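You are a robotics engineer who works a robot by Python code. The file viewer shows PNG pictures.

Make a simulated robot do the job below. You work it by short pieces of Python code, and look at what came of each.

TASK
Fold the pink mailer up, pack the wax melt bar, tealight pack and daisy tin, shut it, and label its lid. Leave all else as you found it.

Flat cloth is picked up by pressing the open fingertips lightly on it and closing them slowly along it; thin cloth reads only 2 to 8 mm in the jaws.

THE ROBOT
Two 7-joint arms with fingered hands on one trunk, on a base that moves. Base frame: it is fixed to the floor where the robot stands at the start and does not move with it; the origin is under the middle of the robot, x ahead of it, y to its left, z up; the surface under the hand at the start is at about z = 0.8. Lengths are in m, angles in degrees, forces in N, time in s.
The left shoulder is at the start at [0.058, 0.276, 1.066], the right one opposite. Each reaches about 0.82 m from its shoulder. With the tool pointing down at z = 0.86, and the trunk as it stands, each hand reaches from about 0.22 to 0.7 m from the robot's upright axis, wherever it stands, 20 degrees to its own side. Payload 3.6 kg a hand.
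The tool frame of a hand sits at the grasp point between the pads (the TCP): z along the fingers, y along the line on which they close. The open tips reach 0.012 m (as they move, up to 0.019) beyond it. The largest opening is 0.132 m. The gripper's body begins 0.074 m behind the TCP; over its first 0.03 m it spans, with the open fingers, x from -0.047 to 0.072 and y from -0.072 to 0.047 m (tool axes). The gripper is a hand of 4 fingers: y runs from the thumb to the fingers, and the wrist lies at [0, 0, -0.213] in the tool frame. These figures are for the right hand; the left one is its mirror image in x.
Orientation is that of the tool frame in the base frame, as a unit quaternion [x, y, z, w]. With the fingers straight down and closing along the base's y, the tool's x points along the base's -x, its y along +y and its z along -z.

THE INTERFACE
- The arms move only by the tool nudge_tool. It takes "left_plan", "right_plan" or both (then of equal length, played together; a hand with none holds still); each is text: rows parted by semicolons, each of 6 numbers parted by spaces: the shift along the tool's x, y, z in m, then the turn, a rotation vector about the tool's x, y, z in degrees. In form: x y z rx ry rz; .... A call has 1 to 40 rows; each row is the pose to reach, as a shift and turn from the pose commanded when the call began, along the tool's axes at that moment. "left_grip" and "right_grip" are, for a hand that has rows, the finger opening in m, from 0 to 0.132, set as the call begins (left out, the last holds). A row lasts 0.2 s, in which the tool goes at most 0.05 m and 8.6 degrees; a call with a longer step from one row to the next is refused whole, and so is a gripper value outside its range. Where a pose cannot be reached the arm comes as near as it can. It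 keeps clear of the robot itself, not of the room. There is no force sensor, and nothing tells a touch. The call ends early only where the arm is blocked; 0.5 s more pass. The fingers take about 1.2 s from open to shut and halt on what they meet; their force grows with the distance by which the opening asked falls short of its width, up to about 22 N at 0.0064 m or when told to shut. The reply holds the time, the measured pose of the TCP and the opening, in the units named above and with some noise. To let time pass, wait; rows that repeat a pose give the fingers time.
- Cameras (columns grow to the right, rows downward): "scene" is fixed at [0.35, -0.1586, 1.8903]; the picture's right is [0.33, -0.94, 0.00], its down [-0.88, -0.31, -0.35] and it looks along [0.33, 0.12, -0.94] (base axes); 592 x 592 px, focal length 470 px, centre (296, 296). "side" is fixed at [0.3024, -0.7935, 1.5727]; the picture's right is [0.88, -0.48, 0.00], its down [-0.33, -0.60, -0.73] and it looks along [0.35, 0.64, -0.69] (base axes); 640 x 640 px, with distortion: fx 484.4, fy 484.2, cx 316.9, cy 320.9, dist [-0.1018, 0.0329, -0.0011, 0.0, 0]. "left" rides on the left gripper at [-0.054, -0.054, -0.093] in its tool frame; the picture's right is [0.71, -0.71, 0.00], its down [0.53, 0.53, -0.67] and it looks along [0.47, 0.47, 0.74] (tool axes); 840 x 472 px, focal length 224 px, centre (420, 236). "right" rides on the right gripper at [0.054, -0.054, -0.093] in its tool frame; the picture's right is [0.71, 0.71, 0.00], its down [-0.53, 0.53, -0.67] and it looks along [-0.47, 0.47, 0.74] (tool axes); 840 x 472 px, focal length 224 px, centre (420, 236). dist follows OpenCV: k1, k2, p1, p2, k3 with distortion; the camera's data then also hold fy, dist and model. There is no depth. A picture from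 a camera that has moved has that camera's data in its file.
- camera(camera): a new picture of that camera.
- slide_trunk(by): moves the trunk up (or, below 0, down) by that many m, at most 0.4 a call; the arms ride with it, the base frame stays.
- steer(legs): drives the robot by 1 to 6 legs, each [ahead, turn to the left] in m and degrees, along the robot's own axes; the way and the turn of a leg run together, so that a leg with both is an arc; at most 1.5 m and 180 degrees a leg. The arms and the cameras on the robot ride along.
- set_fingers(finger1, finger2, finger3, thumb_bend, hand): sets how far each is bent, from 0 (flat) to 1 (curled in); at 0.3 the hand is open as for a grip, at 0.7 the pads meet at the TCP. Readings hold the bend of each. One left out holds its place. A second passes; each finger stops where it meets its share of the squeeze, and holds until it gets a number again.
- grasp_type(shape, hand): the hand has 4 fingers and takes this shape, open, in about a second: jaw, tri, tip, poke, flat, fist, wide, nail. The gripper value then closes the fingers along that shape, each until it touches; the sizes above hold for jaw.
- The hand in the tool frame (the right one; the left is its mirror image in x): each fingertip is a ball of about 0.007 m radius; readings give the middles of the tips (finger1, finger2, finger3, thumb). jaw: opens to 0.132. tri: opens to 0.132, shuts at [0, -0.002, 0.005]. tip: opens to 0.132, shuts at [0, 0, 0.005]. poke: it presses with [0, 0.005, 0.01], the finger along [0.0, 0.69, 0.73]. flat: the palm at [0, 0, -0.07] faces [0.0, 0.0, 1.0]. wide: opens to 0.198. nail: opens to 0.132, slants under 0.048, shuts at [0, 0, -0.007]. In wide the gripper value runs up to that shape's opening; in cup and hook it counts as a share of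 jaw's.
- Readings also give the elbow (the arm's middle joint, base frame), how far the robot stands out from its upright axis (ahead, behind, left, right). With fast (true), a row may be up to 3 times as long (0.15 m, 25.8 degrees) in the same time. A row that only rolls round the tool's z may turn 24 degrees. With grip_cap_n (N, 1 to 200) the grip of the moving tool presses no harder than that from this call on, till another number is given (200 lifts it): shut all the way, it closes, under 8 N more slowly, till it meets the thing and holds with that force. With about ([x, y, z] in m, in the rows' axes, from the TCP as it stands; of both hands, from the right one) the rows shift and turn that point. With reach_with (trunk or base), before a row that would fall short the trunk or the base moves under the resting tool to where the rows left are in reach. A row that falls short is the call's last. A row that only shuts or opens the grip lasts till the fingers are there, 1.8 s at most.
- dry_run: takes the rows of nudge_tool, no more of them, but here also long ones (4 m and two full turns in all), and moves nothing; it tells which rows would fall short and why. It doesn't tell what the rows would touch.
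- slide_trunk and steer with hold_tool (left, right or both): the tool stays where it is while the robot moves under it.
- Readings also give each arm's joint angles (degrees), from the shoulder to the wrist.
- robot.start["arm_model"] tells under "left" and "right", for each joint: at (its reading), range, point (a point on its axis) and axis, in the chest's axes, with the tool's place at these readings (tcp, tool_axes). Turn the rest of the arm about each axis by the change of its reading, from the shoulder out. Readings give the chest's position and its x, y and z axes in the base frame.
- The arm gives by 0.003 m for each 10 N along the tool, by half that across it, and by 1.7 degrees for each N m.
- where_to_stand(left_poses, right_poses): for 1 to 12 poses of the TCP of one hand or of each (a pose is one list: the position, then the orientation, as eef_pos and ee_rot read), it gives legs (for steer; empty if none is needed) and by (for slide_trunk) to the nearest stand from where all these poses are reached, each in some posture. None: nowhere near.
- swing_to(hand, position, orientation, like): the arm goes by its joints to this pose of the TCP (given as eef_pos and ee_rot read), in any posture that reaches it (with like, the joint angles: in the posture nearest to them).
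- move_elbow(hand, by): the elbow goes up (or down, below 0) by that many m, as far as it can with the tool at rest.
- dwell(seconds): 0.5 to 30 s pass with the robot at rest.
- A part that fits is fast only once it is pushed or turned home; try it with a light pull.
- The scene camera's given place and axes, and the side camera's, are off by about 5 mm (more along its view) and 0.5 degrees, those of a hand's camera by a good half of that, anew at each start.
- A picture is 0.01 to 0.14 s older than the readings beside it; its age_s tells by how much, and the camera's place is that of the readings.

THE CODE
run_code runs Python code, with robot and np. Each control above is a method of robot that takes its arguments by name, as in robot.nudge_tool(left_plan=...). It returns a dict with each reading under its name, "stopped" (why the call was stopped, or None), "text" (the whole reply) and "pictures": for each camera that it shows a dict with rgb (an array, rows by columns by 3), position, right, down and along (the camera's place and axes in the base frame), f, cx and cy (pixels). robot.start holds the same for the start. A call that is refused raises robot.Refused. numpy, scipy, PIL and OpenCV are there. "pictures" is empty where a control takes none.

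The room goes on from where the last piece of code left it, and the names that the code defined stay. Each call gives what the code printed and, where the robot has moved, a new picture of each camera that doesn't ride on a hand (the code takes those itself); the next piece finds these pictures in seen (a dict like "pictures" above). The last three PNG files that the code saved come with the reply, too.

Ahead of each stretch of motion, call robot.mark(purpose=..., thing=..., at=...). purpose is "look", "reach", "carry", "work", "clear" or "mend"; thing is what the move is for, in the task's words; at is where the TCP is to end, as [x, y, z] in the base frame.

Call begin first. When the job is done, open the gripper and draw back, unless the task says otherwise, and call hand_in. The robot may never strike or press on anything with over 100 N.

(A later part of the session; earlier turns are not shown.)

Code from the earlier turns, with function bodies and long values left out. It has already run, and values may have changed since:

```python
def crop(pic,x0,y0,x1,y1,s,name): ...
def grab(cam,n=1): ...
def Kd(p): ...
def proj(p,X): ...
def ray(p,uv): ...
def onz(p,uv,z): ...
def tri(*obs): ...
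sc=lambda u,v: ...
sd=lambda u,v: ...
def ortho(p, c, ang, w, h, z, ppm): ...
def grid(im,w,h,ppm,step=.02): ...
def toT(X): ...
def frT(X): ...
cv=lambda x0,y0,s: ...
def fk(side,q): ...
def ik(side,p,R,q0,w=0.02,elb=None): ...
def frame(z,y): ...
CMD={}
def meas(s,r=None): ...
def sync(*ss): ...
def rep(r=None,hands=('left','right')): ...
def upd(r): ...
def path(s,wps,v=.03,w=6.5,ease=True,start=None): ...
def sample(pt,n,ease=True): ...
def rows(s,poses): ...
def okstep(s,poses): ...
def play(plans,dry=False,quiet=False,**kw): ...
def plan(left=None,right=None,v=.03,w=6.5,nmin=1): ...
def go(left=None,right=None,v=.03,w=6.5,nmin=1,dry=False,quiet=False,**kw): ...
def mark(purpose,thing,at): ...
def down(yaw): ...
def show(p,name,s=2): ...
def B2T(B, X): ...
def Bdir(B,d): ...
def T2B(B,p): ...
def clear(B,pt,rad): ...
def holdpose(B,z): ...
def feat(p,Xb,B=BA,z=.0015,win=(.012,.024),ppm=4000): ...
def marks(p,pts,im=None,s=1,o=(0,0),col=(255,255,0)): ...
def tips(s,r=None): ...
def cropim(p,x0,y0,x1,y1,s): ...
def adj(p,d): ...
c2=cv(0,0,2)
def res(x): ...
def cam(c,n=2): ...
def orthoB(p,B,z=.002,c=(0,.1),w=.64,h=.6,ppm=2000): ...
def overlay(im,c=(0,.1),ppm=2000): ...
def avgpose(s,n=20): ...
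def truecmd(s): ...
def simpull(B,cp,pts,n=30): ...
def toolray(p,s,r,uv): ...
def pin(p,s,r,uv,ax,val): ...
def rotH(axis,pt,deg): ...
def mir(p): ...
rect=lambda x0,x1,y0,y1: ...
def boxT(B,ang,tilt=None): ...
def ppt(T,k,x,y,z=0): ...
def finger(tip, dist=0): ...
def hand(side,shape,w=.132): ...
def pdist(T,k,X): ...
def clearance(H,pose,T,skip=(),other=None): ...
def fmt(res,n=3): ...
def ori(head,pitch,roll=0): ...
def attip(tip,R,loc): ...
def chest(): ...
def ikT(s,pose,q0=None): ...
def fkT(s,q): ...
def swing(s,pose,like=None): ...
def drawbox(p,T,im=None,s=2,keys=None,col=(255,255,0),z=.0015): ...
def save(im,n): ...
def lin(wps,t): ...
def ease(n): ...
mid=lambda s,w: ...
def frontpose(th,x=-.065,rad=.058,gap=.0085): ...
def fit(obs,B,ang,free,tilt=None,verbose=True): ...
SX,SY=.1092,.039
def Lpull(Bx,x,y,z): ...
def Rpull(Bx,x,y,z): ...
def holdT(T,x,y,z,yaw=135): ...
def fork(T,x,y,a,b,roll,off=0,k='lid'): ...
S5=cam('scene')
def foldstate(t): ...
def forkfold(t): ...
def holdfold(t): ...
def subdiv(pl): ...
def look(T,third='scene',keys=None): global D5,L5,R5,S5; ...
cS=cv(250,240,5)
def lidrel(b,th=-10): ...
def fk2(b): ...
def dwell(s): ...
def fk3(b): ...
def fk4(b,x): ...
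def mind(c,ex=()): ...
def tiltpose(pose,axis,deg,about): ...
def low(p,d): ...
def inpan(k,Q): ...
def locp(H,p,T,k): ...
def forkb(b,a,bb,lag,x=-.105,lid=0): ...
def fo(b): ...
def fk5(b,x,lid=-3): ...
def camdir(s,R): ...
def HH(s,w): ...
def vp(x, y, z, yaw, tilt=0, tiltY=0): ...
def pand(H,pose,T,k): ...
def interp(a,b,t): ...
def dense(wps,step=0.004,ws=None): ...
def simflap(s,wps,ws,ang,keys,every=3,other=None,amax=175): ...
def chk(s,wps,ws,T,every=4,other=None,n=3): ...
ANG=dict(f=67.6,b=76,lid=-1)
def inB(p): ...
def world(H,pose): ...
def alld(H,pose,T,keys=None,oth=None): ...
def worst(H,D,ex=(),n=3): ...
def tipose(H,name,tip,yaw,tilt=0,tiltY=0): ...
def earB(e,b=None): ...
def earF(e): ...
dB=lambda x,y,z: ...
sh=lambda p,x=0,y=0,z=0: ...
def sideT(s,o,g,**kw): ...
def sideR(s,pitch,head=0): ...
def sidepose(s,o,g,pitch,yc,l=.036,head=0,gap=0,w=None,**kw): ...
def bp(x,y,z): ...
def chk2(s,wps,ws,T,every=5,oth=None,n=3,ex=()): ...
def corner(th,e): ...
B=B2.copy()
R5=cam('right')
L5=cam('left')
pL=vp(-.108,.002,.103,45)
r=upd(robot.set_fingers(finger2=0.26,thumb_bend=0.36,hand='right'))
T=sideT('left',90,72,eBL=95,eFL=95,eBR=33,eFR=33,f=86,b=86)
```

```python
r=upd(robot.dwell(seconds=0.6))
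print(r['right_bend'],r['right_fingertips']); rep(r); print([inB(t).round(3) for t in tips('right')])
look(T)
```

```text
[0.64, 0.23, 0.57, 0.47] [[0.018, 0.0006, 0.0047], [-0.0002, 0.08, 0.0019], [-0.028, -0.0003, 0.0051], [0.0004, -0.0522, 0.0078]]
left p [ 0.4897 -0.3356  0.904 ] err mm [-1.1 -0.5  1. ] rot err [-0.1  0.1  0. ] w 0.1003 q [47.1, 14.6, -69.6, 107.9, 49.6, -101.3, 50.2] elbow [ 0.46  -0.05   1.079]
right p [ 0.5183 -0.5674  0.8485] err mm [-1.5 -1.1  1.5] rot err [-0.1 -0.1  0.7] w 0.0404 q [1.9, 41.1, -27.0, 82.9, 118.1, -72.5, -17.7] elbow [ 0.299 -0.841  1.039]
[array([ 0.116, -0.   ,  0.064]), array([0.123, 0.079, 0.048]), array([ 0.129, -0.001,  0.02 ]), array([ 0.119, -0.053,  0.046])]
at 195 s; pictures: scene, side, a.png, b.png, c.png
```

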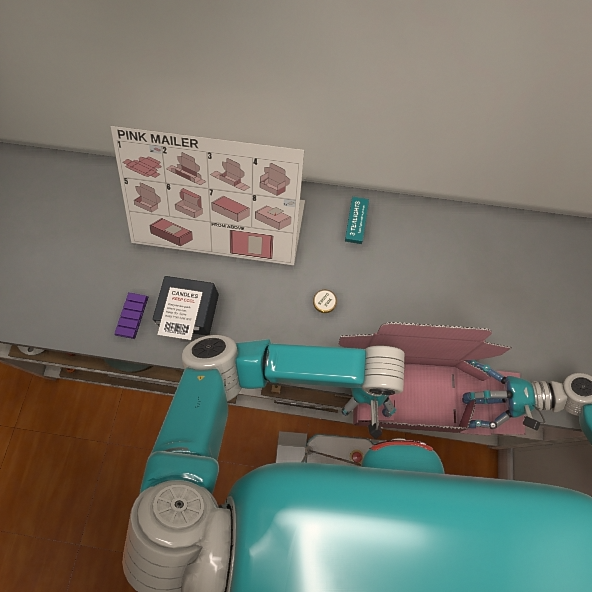

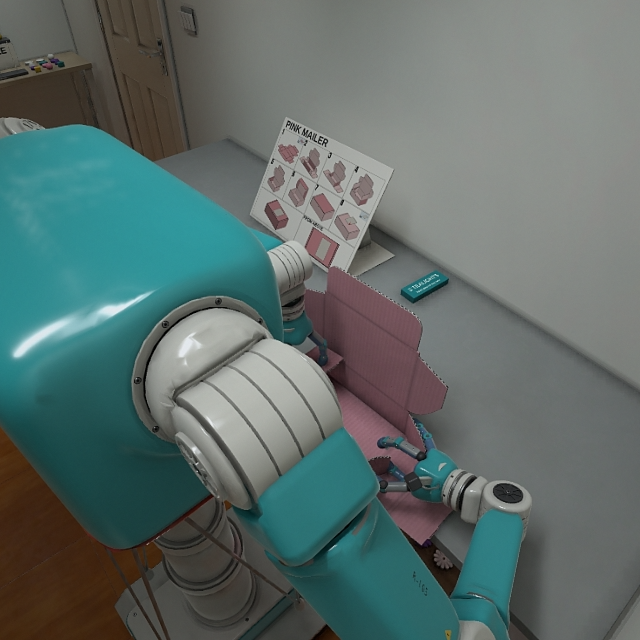

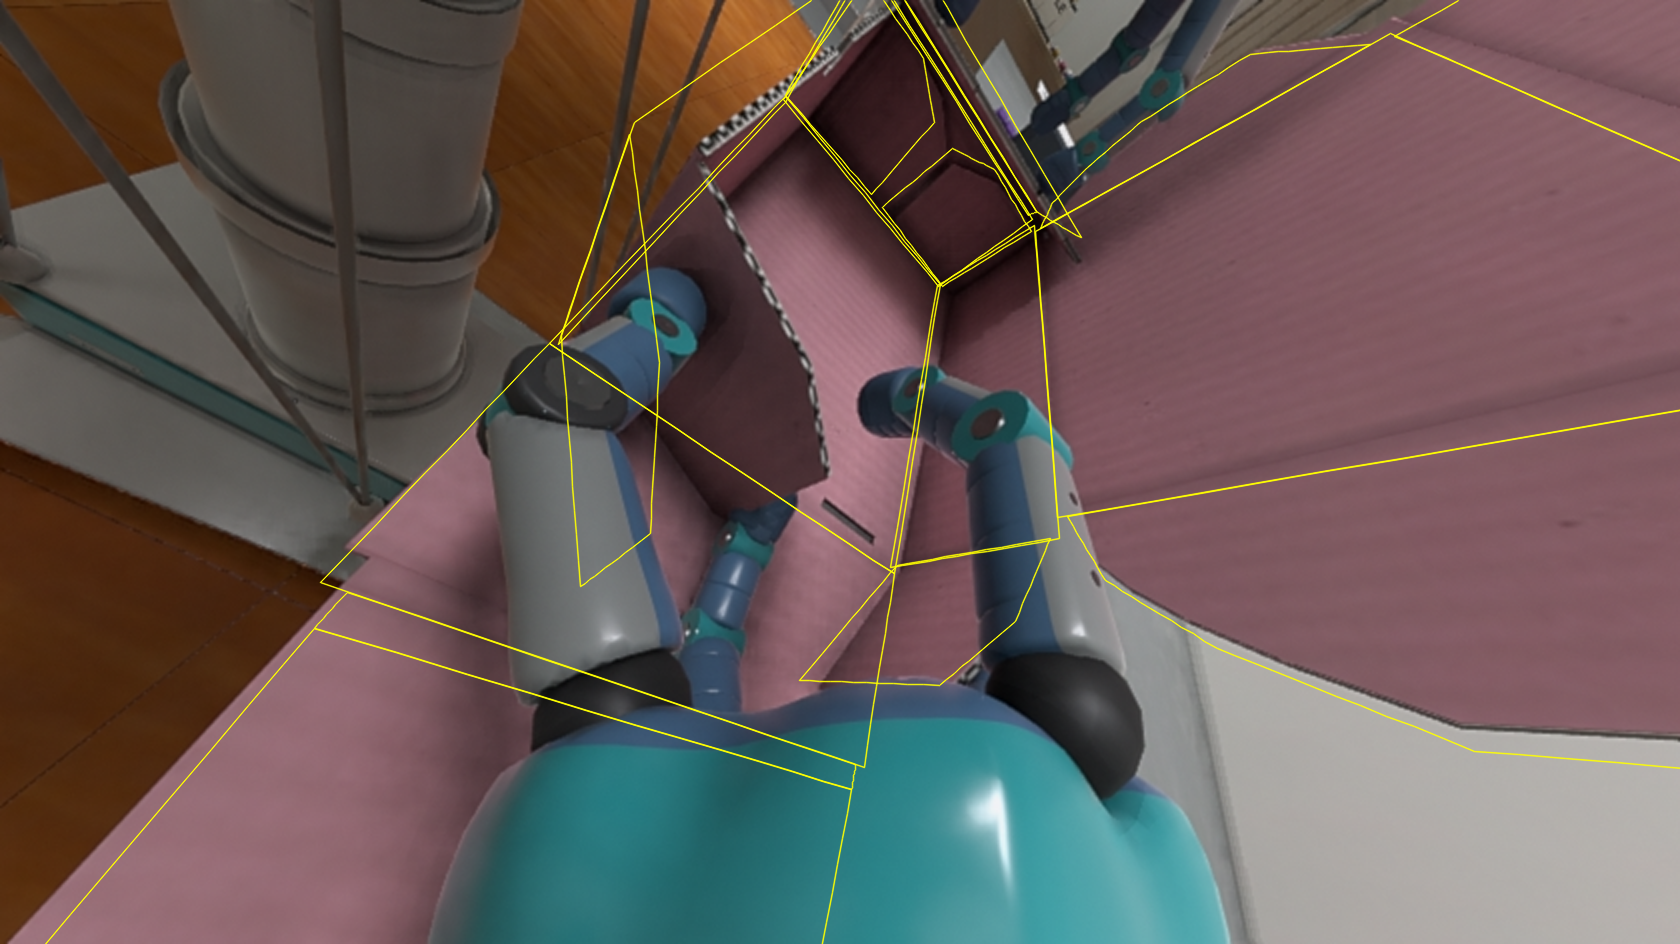

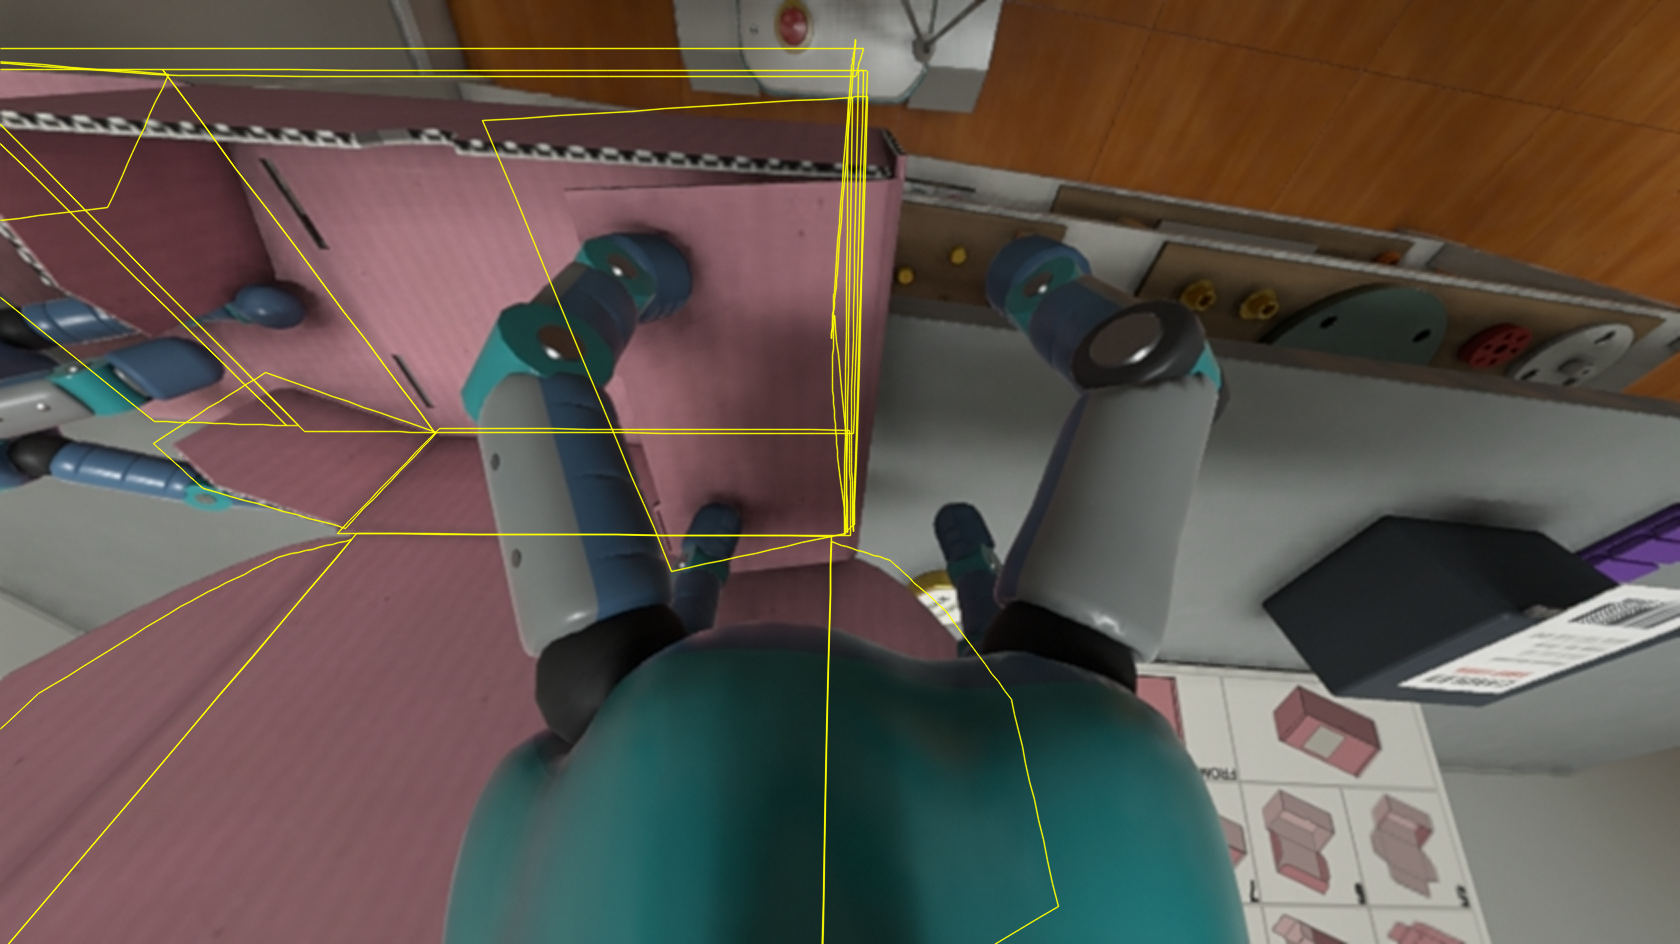

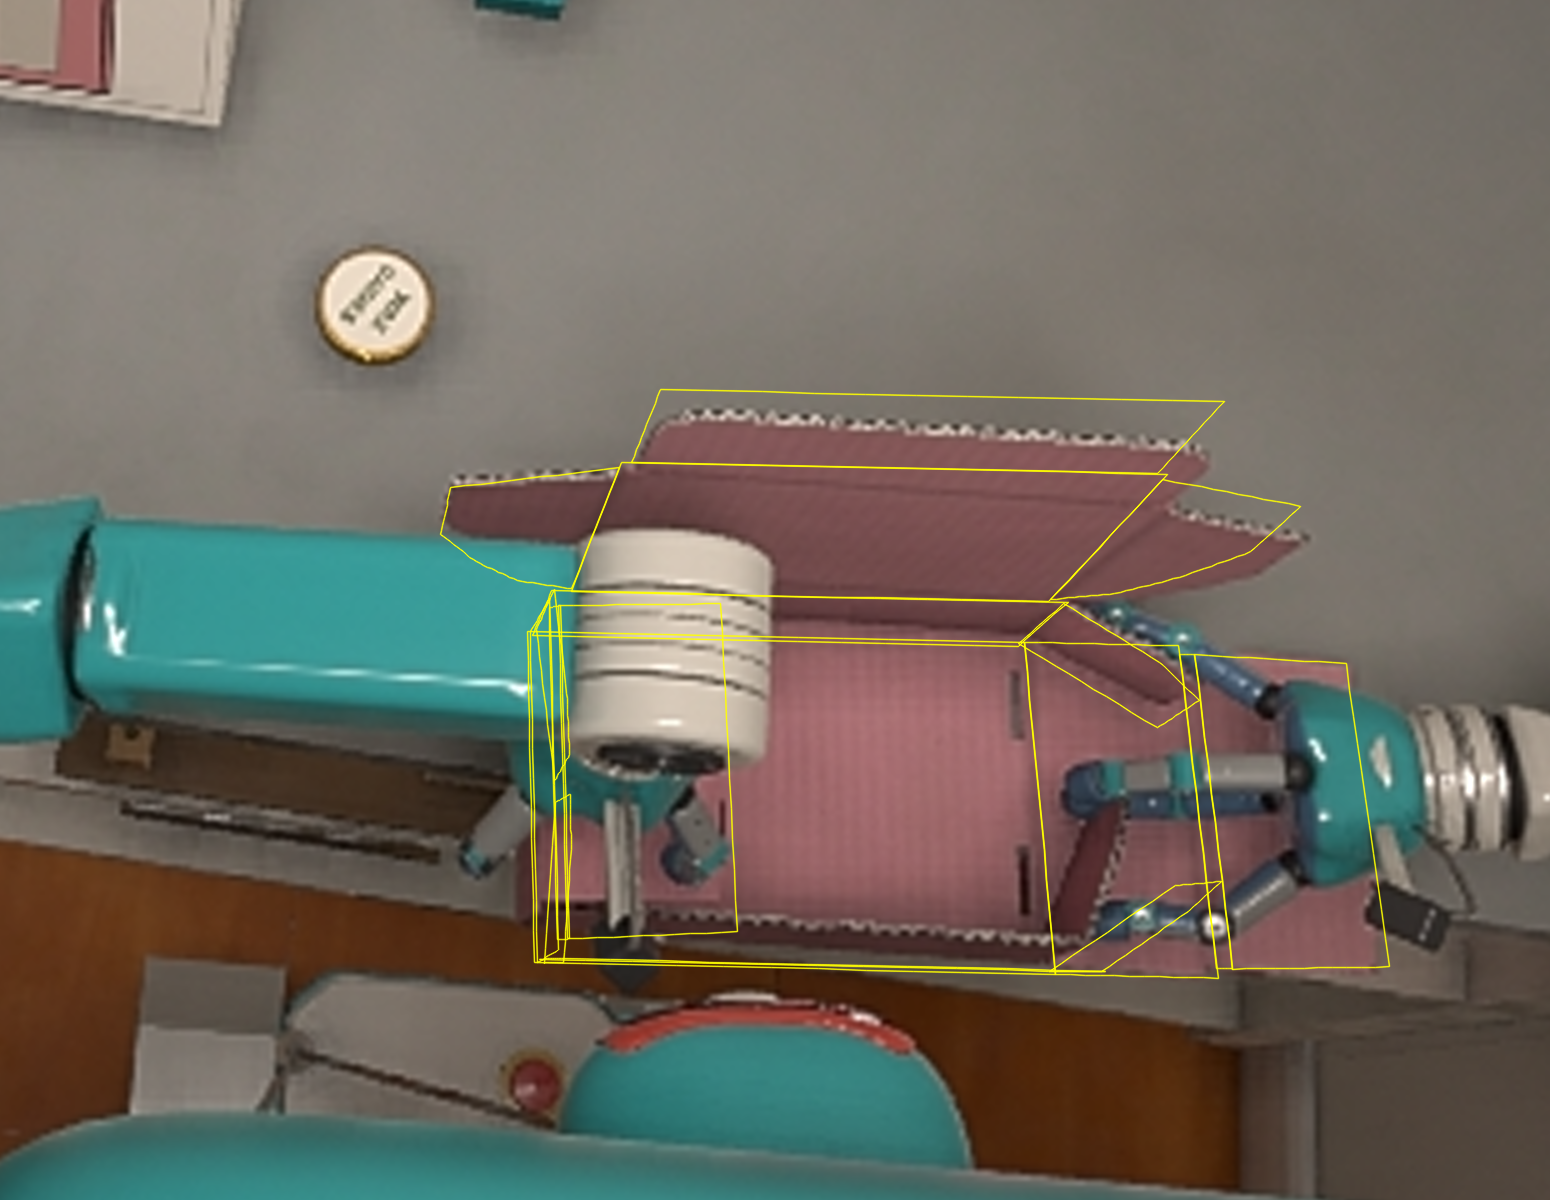

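```python
obs=[(S5,'base',(SX,-SY),cS(1024,880)),(S5,'base',(SX,SY),cS(1016,705)),(L5,'base',(SX,-SY),c2(295,204)),(L5,'base',(SX,SY),c2(413,381)),(R5,'base',(SX,SY),c2(849,521)),
 (S5,'f',((-.1,-.144686),(.1,-.144686)),cS(700,921)),(S5,'f',((-.1,-.144686),(.1,-.144686)),cS(1000,937)),(L5,'f',((-.1,-.144686),(.1,-.144686)),c2(850,174)),(L5,'f',((-.1,-.144686),(.1,-.144686)),c2(100,127)),
 (S5,'wR',(.166488,.260633),cS(1308,539)),(S5,'wL',(-.166488,.260633),cS(452,480)),(S5,'tuck',((-.1,.35676),(.1,.35676)),cS(900,426)),
 (L5,'iL',(-.262615,-.067388),c2(566,190)),(R5,'iL',(-.262615,.067388),c2(1078,260)),(L5,'oL',((-.186308,-.07),(-.186308,.07)),c2(880,300)),
 (L5,'b',((-.1,.144686),(.1,.144686)),c2(420,534)),(S5,'base',((-.114956,-.07),(-.114956,.07)),cS(519,880))]
B2,A2=fit(obs,B,dict(ANG,f=92,b=89,oL=90,sL=35,iL=38),['u','v','h','b','f','lid','oL','iL'])
T=boxT(B2,dict(A2,eBL=90,eFL=90,eFR=77,eBR=28))
save(drawbox(R5,T),'a.png'); save(drawbox(L5,T),'b.png'); save(drawbox(S5,T,s=5)[1200:2400,1250:2800],'c.png')
```

```text
{'u': np.float64(511.6), 'v': np.float64(-438.1), 'h': np.float64(4.8), 'b': np.float64(91.3), 'f': np.float64(92.0), 'lid': np.float64(-3.7), 'oL': np.float64(88.9), 'iL': np.float64(44.4)} res [-0.9  0.9 -1.   1.3 -0.3  0.7 -0.1  0.4 -1.   1.9  1.9 -0.1 -1.2 -0.2 -0.5 -0.5  0.   0.5 -0.  -0.8  0.   0.4  1.2  1.5 -0.  -0.4]
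at 195 s; pictures: a.png, b.png, c.png
```

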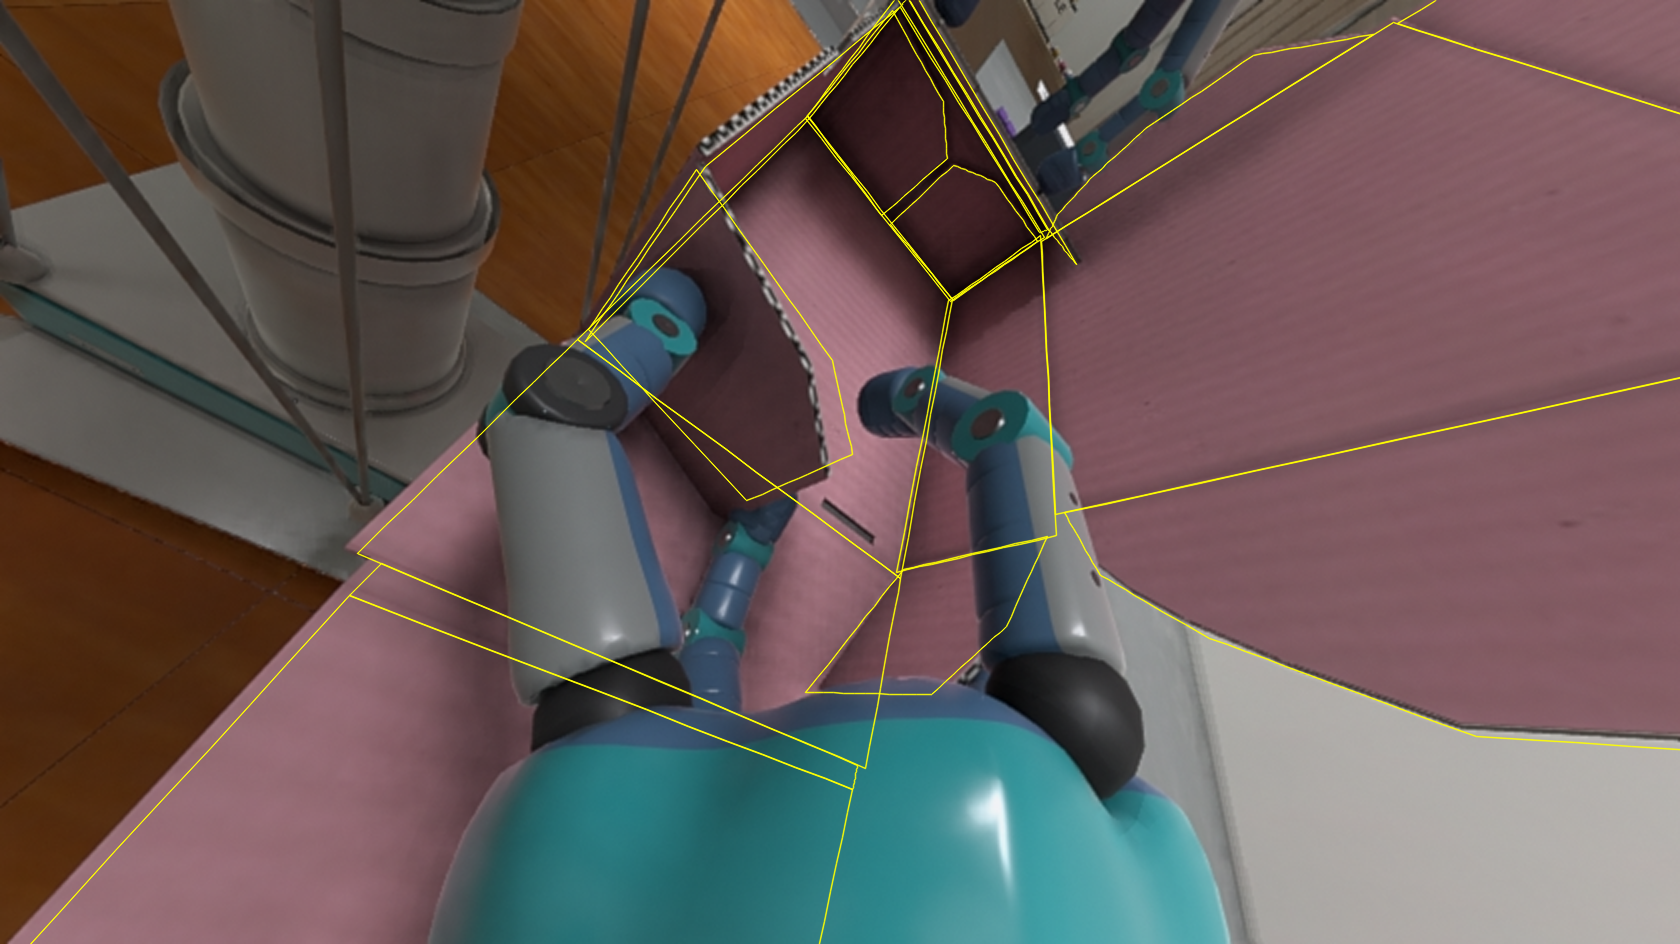

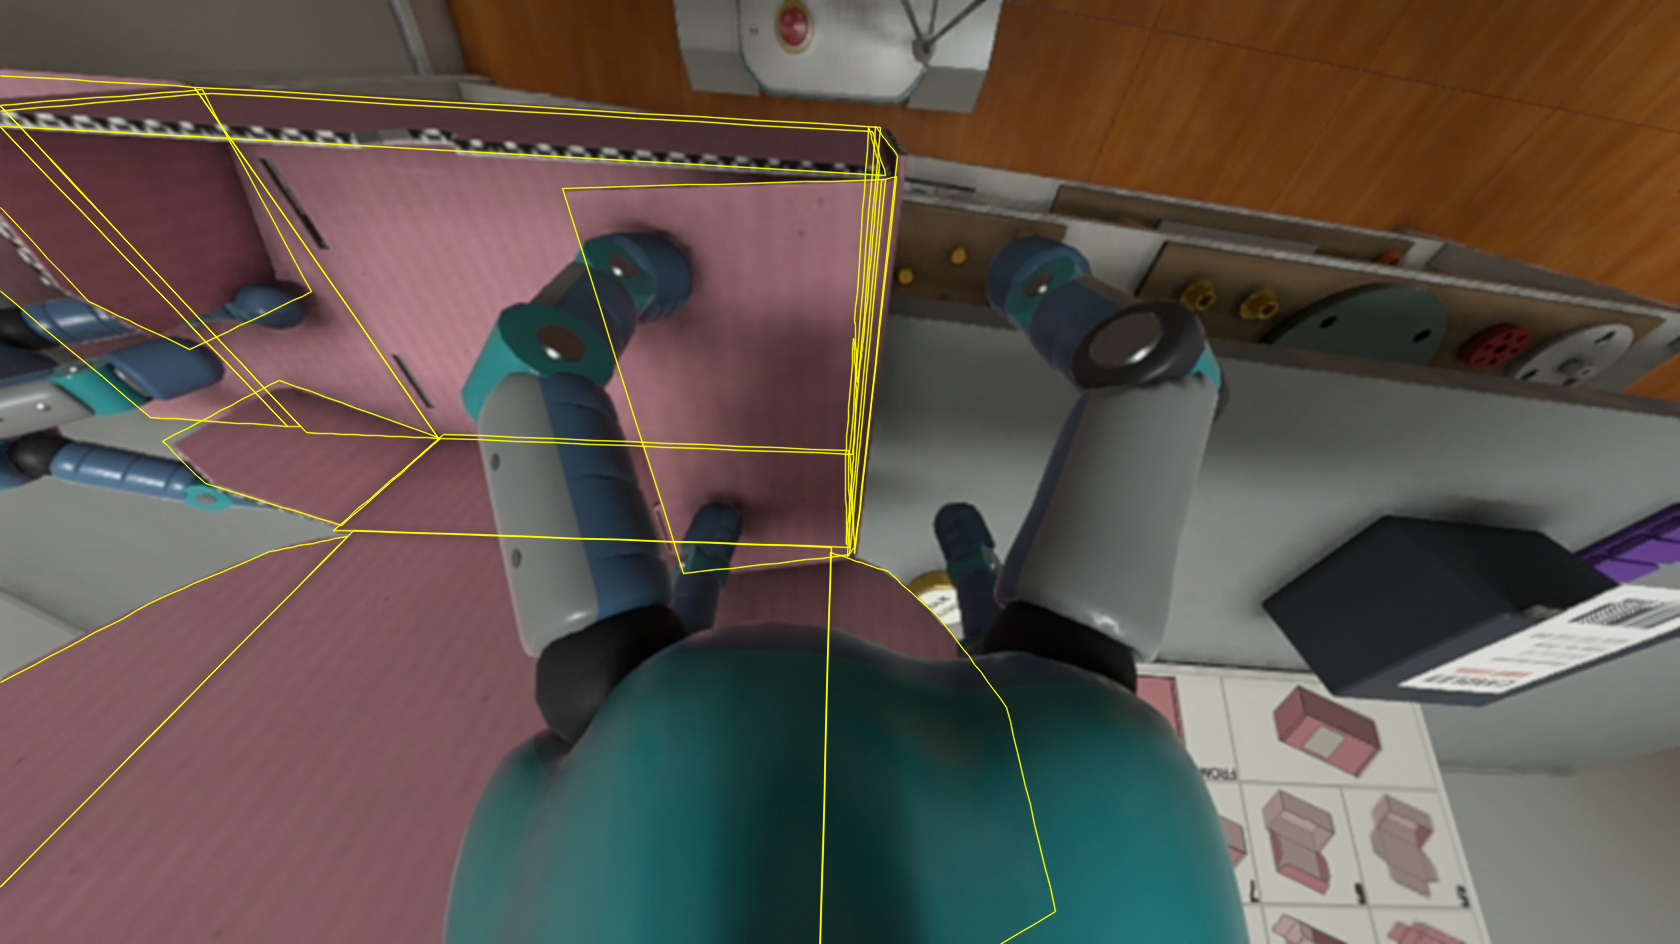

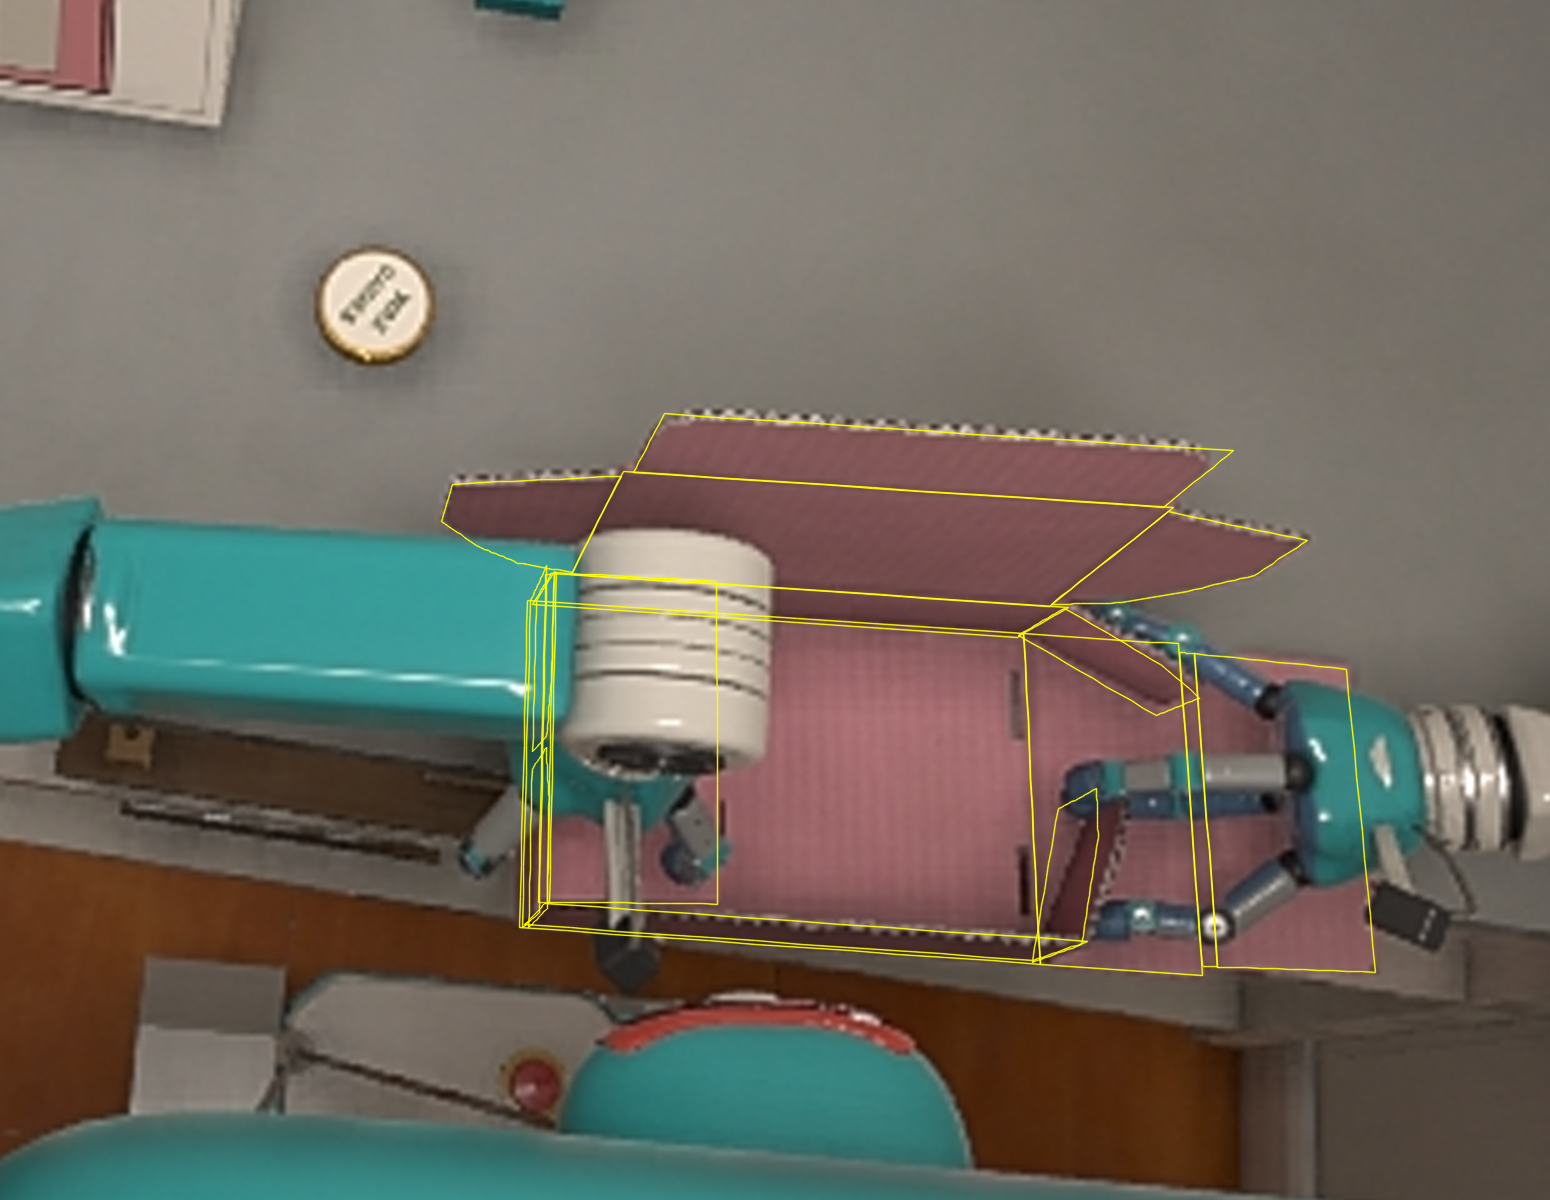

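```python
B=B2.copy(); ANG.update(b=91.3,f=92.0,lid=-3.7,eBL=89,eFL=89,eFR=72,eBR=28)
print(inB(CMD['left'][0]))
S=[((89,88,90,-.004),.057),((89,102,90,-.004),.057),((89,114,90,-.004),.057),((89,126,90,-.004),.055)]
W=[]
for a,l in S:
    p,T,_=sidepose('left',*a,l=l,w=.10); W.append(p); H=HH('left',.10)
    print(a,inB(p[0]).round(4),worst(H,alld(H,p,T),[('f1','iL'),('f2','iL')],4))
play(plan(left=W,v=.012),dry=True)
```

```text
[-0.1045 -0.0122  0.103 ]
(89, 88, 90, -0.004) [-0.0952 -0.004   0.0957] [(18, 'f3tip', 'oL'), (18, 'f3tip', 'sL'), (19, 'f3tip', 'iL'), (24, 'f1tip', 'f')]
(89, 102, 90, -0.004) [-0.0932 -0.004   0.081 ] [(9, 'f3tip', 'sL'), (9, 'thtip', 'oL'), (14, 'f3tip', 'eBL'), (14, 'f3tip', 'iL')]
(89, 114, 90, -0.004) [-0.0943 -0.004   0.0684] [(10, 'f3d', 'sL'), (10, 'thd', 'oL'), (13, 'f3tip', 'eBL'), (13, 'thtip', 'eFL')]
(89, 126, 90, -0.004) [-0.0995 -0.004   0.0574] [(14, 'f3m', 'sL'), (14, 'thm', 'oL'), (17, 'f1m', 'f'), (17, 'f3m', 'eBL')]
dry: every row is in reach
left fingertips at the last pose, as now bent (base frame): [[0.524, -0.292, 0.852], [0.601, -0.272, 0.851], [0.58, -0.195, 0.852], [0.503, -0.216, 0.852]]
at 195 s; pictures: scene, side
```

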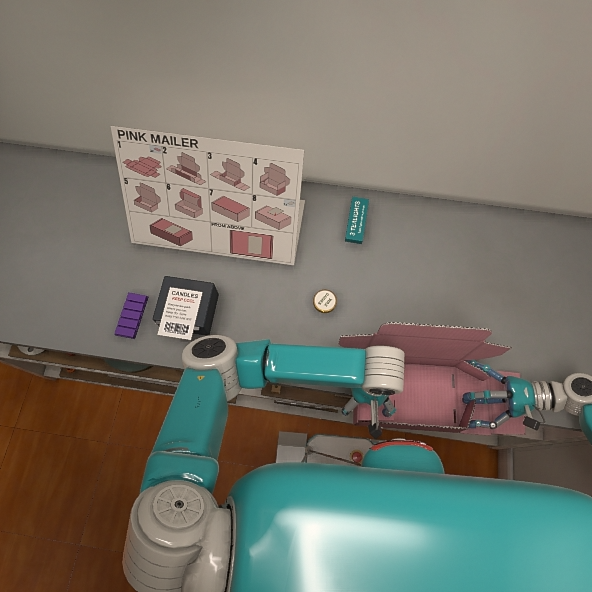

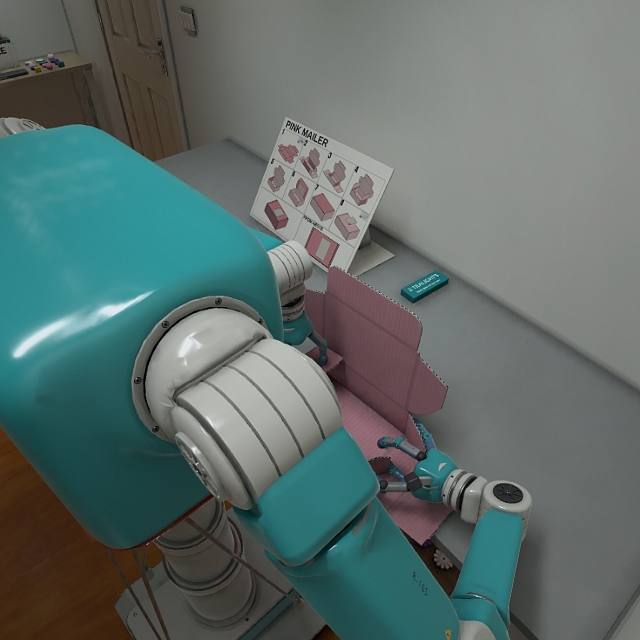

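```python
S=[((89,88,90,-.005),.053),((89,104,90,-.004),.054),((89,116,90,-.004),.055),((89,127,90,-.004),.055)]
W=[sidepose('left',*a,l=l,w=.10)[0] for a,l in S]
mark('work','left side wall of the mailer',W[-1][0])
go(left=W[:2],v=.012)
e=(meas('left')[0]-CMD['left'][0])[2]
if e<.0035: go(left=W[2:],v=.012)
print([inB(t).round(3) for t in tips('left')])
T=sideT('left',89,127 if e<.0035 else 104)
look(T)
```

```text
TEXT ["left joints allow a turn about the tool's z of: [240.0, -150.0]"]
left p [ 0.4995 -0.3442  0.8787] err mm [-0.1 -1.5 -0.8] rot err [-0.   0.1 -0. ] w 0.0993 q [47.0, 13.2, -71.6, 102.4, 48.3, -97.2, 45.4] elbow [ 0.452 -0.057  1.077]
TEXT ["left joints allow a turn about the tool's z of: [240.0, -160.0]"]
left p [ 0.4994 -0.3394  0.8554] err mm [ 0.1 -0.5 -1.1] rot err [-0.1 -0.1  0.1] w 0.1002 q [45.4, 13.6, -73.3, 99.9, 46.2, -93.9, 43.8] elbow [ 0.449 -0.054  1.068]
[array([-0.059, -0.044,  0.051]), array([-0.059,  0.037,  0.05 ]), array([-0.139,  0.036,  0.051]), array([-0.138, -0.044,  0.05 ])]
at 197 s; pictures: scene, side, a.png, b.png, c.png
```

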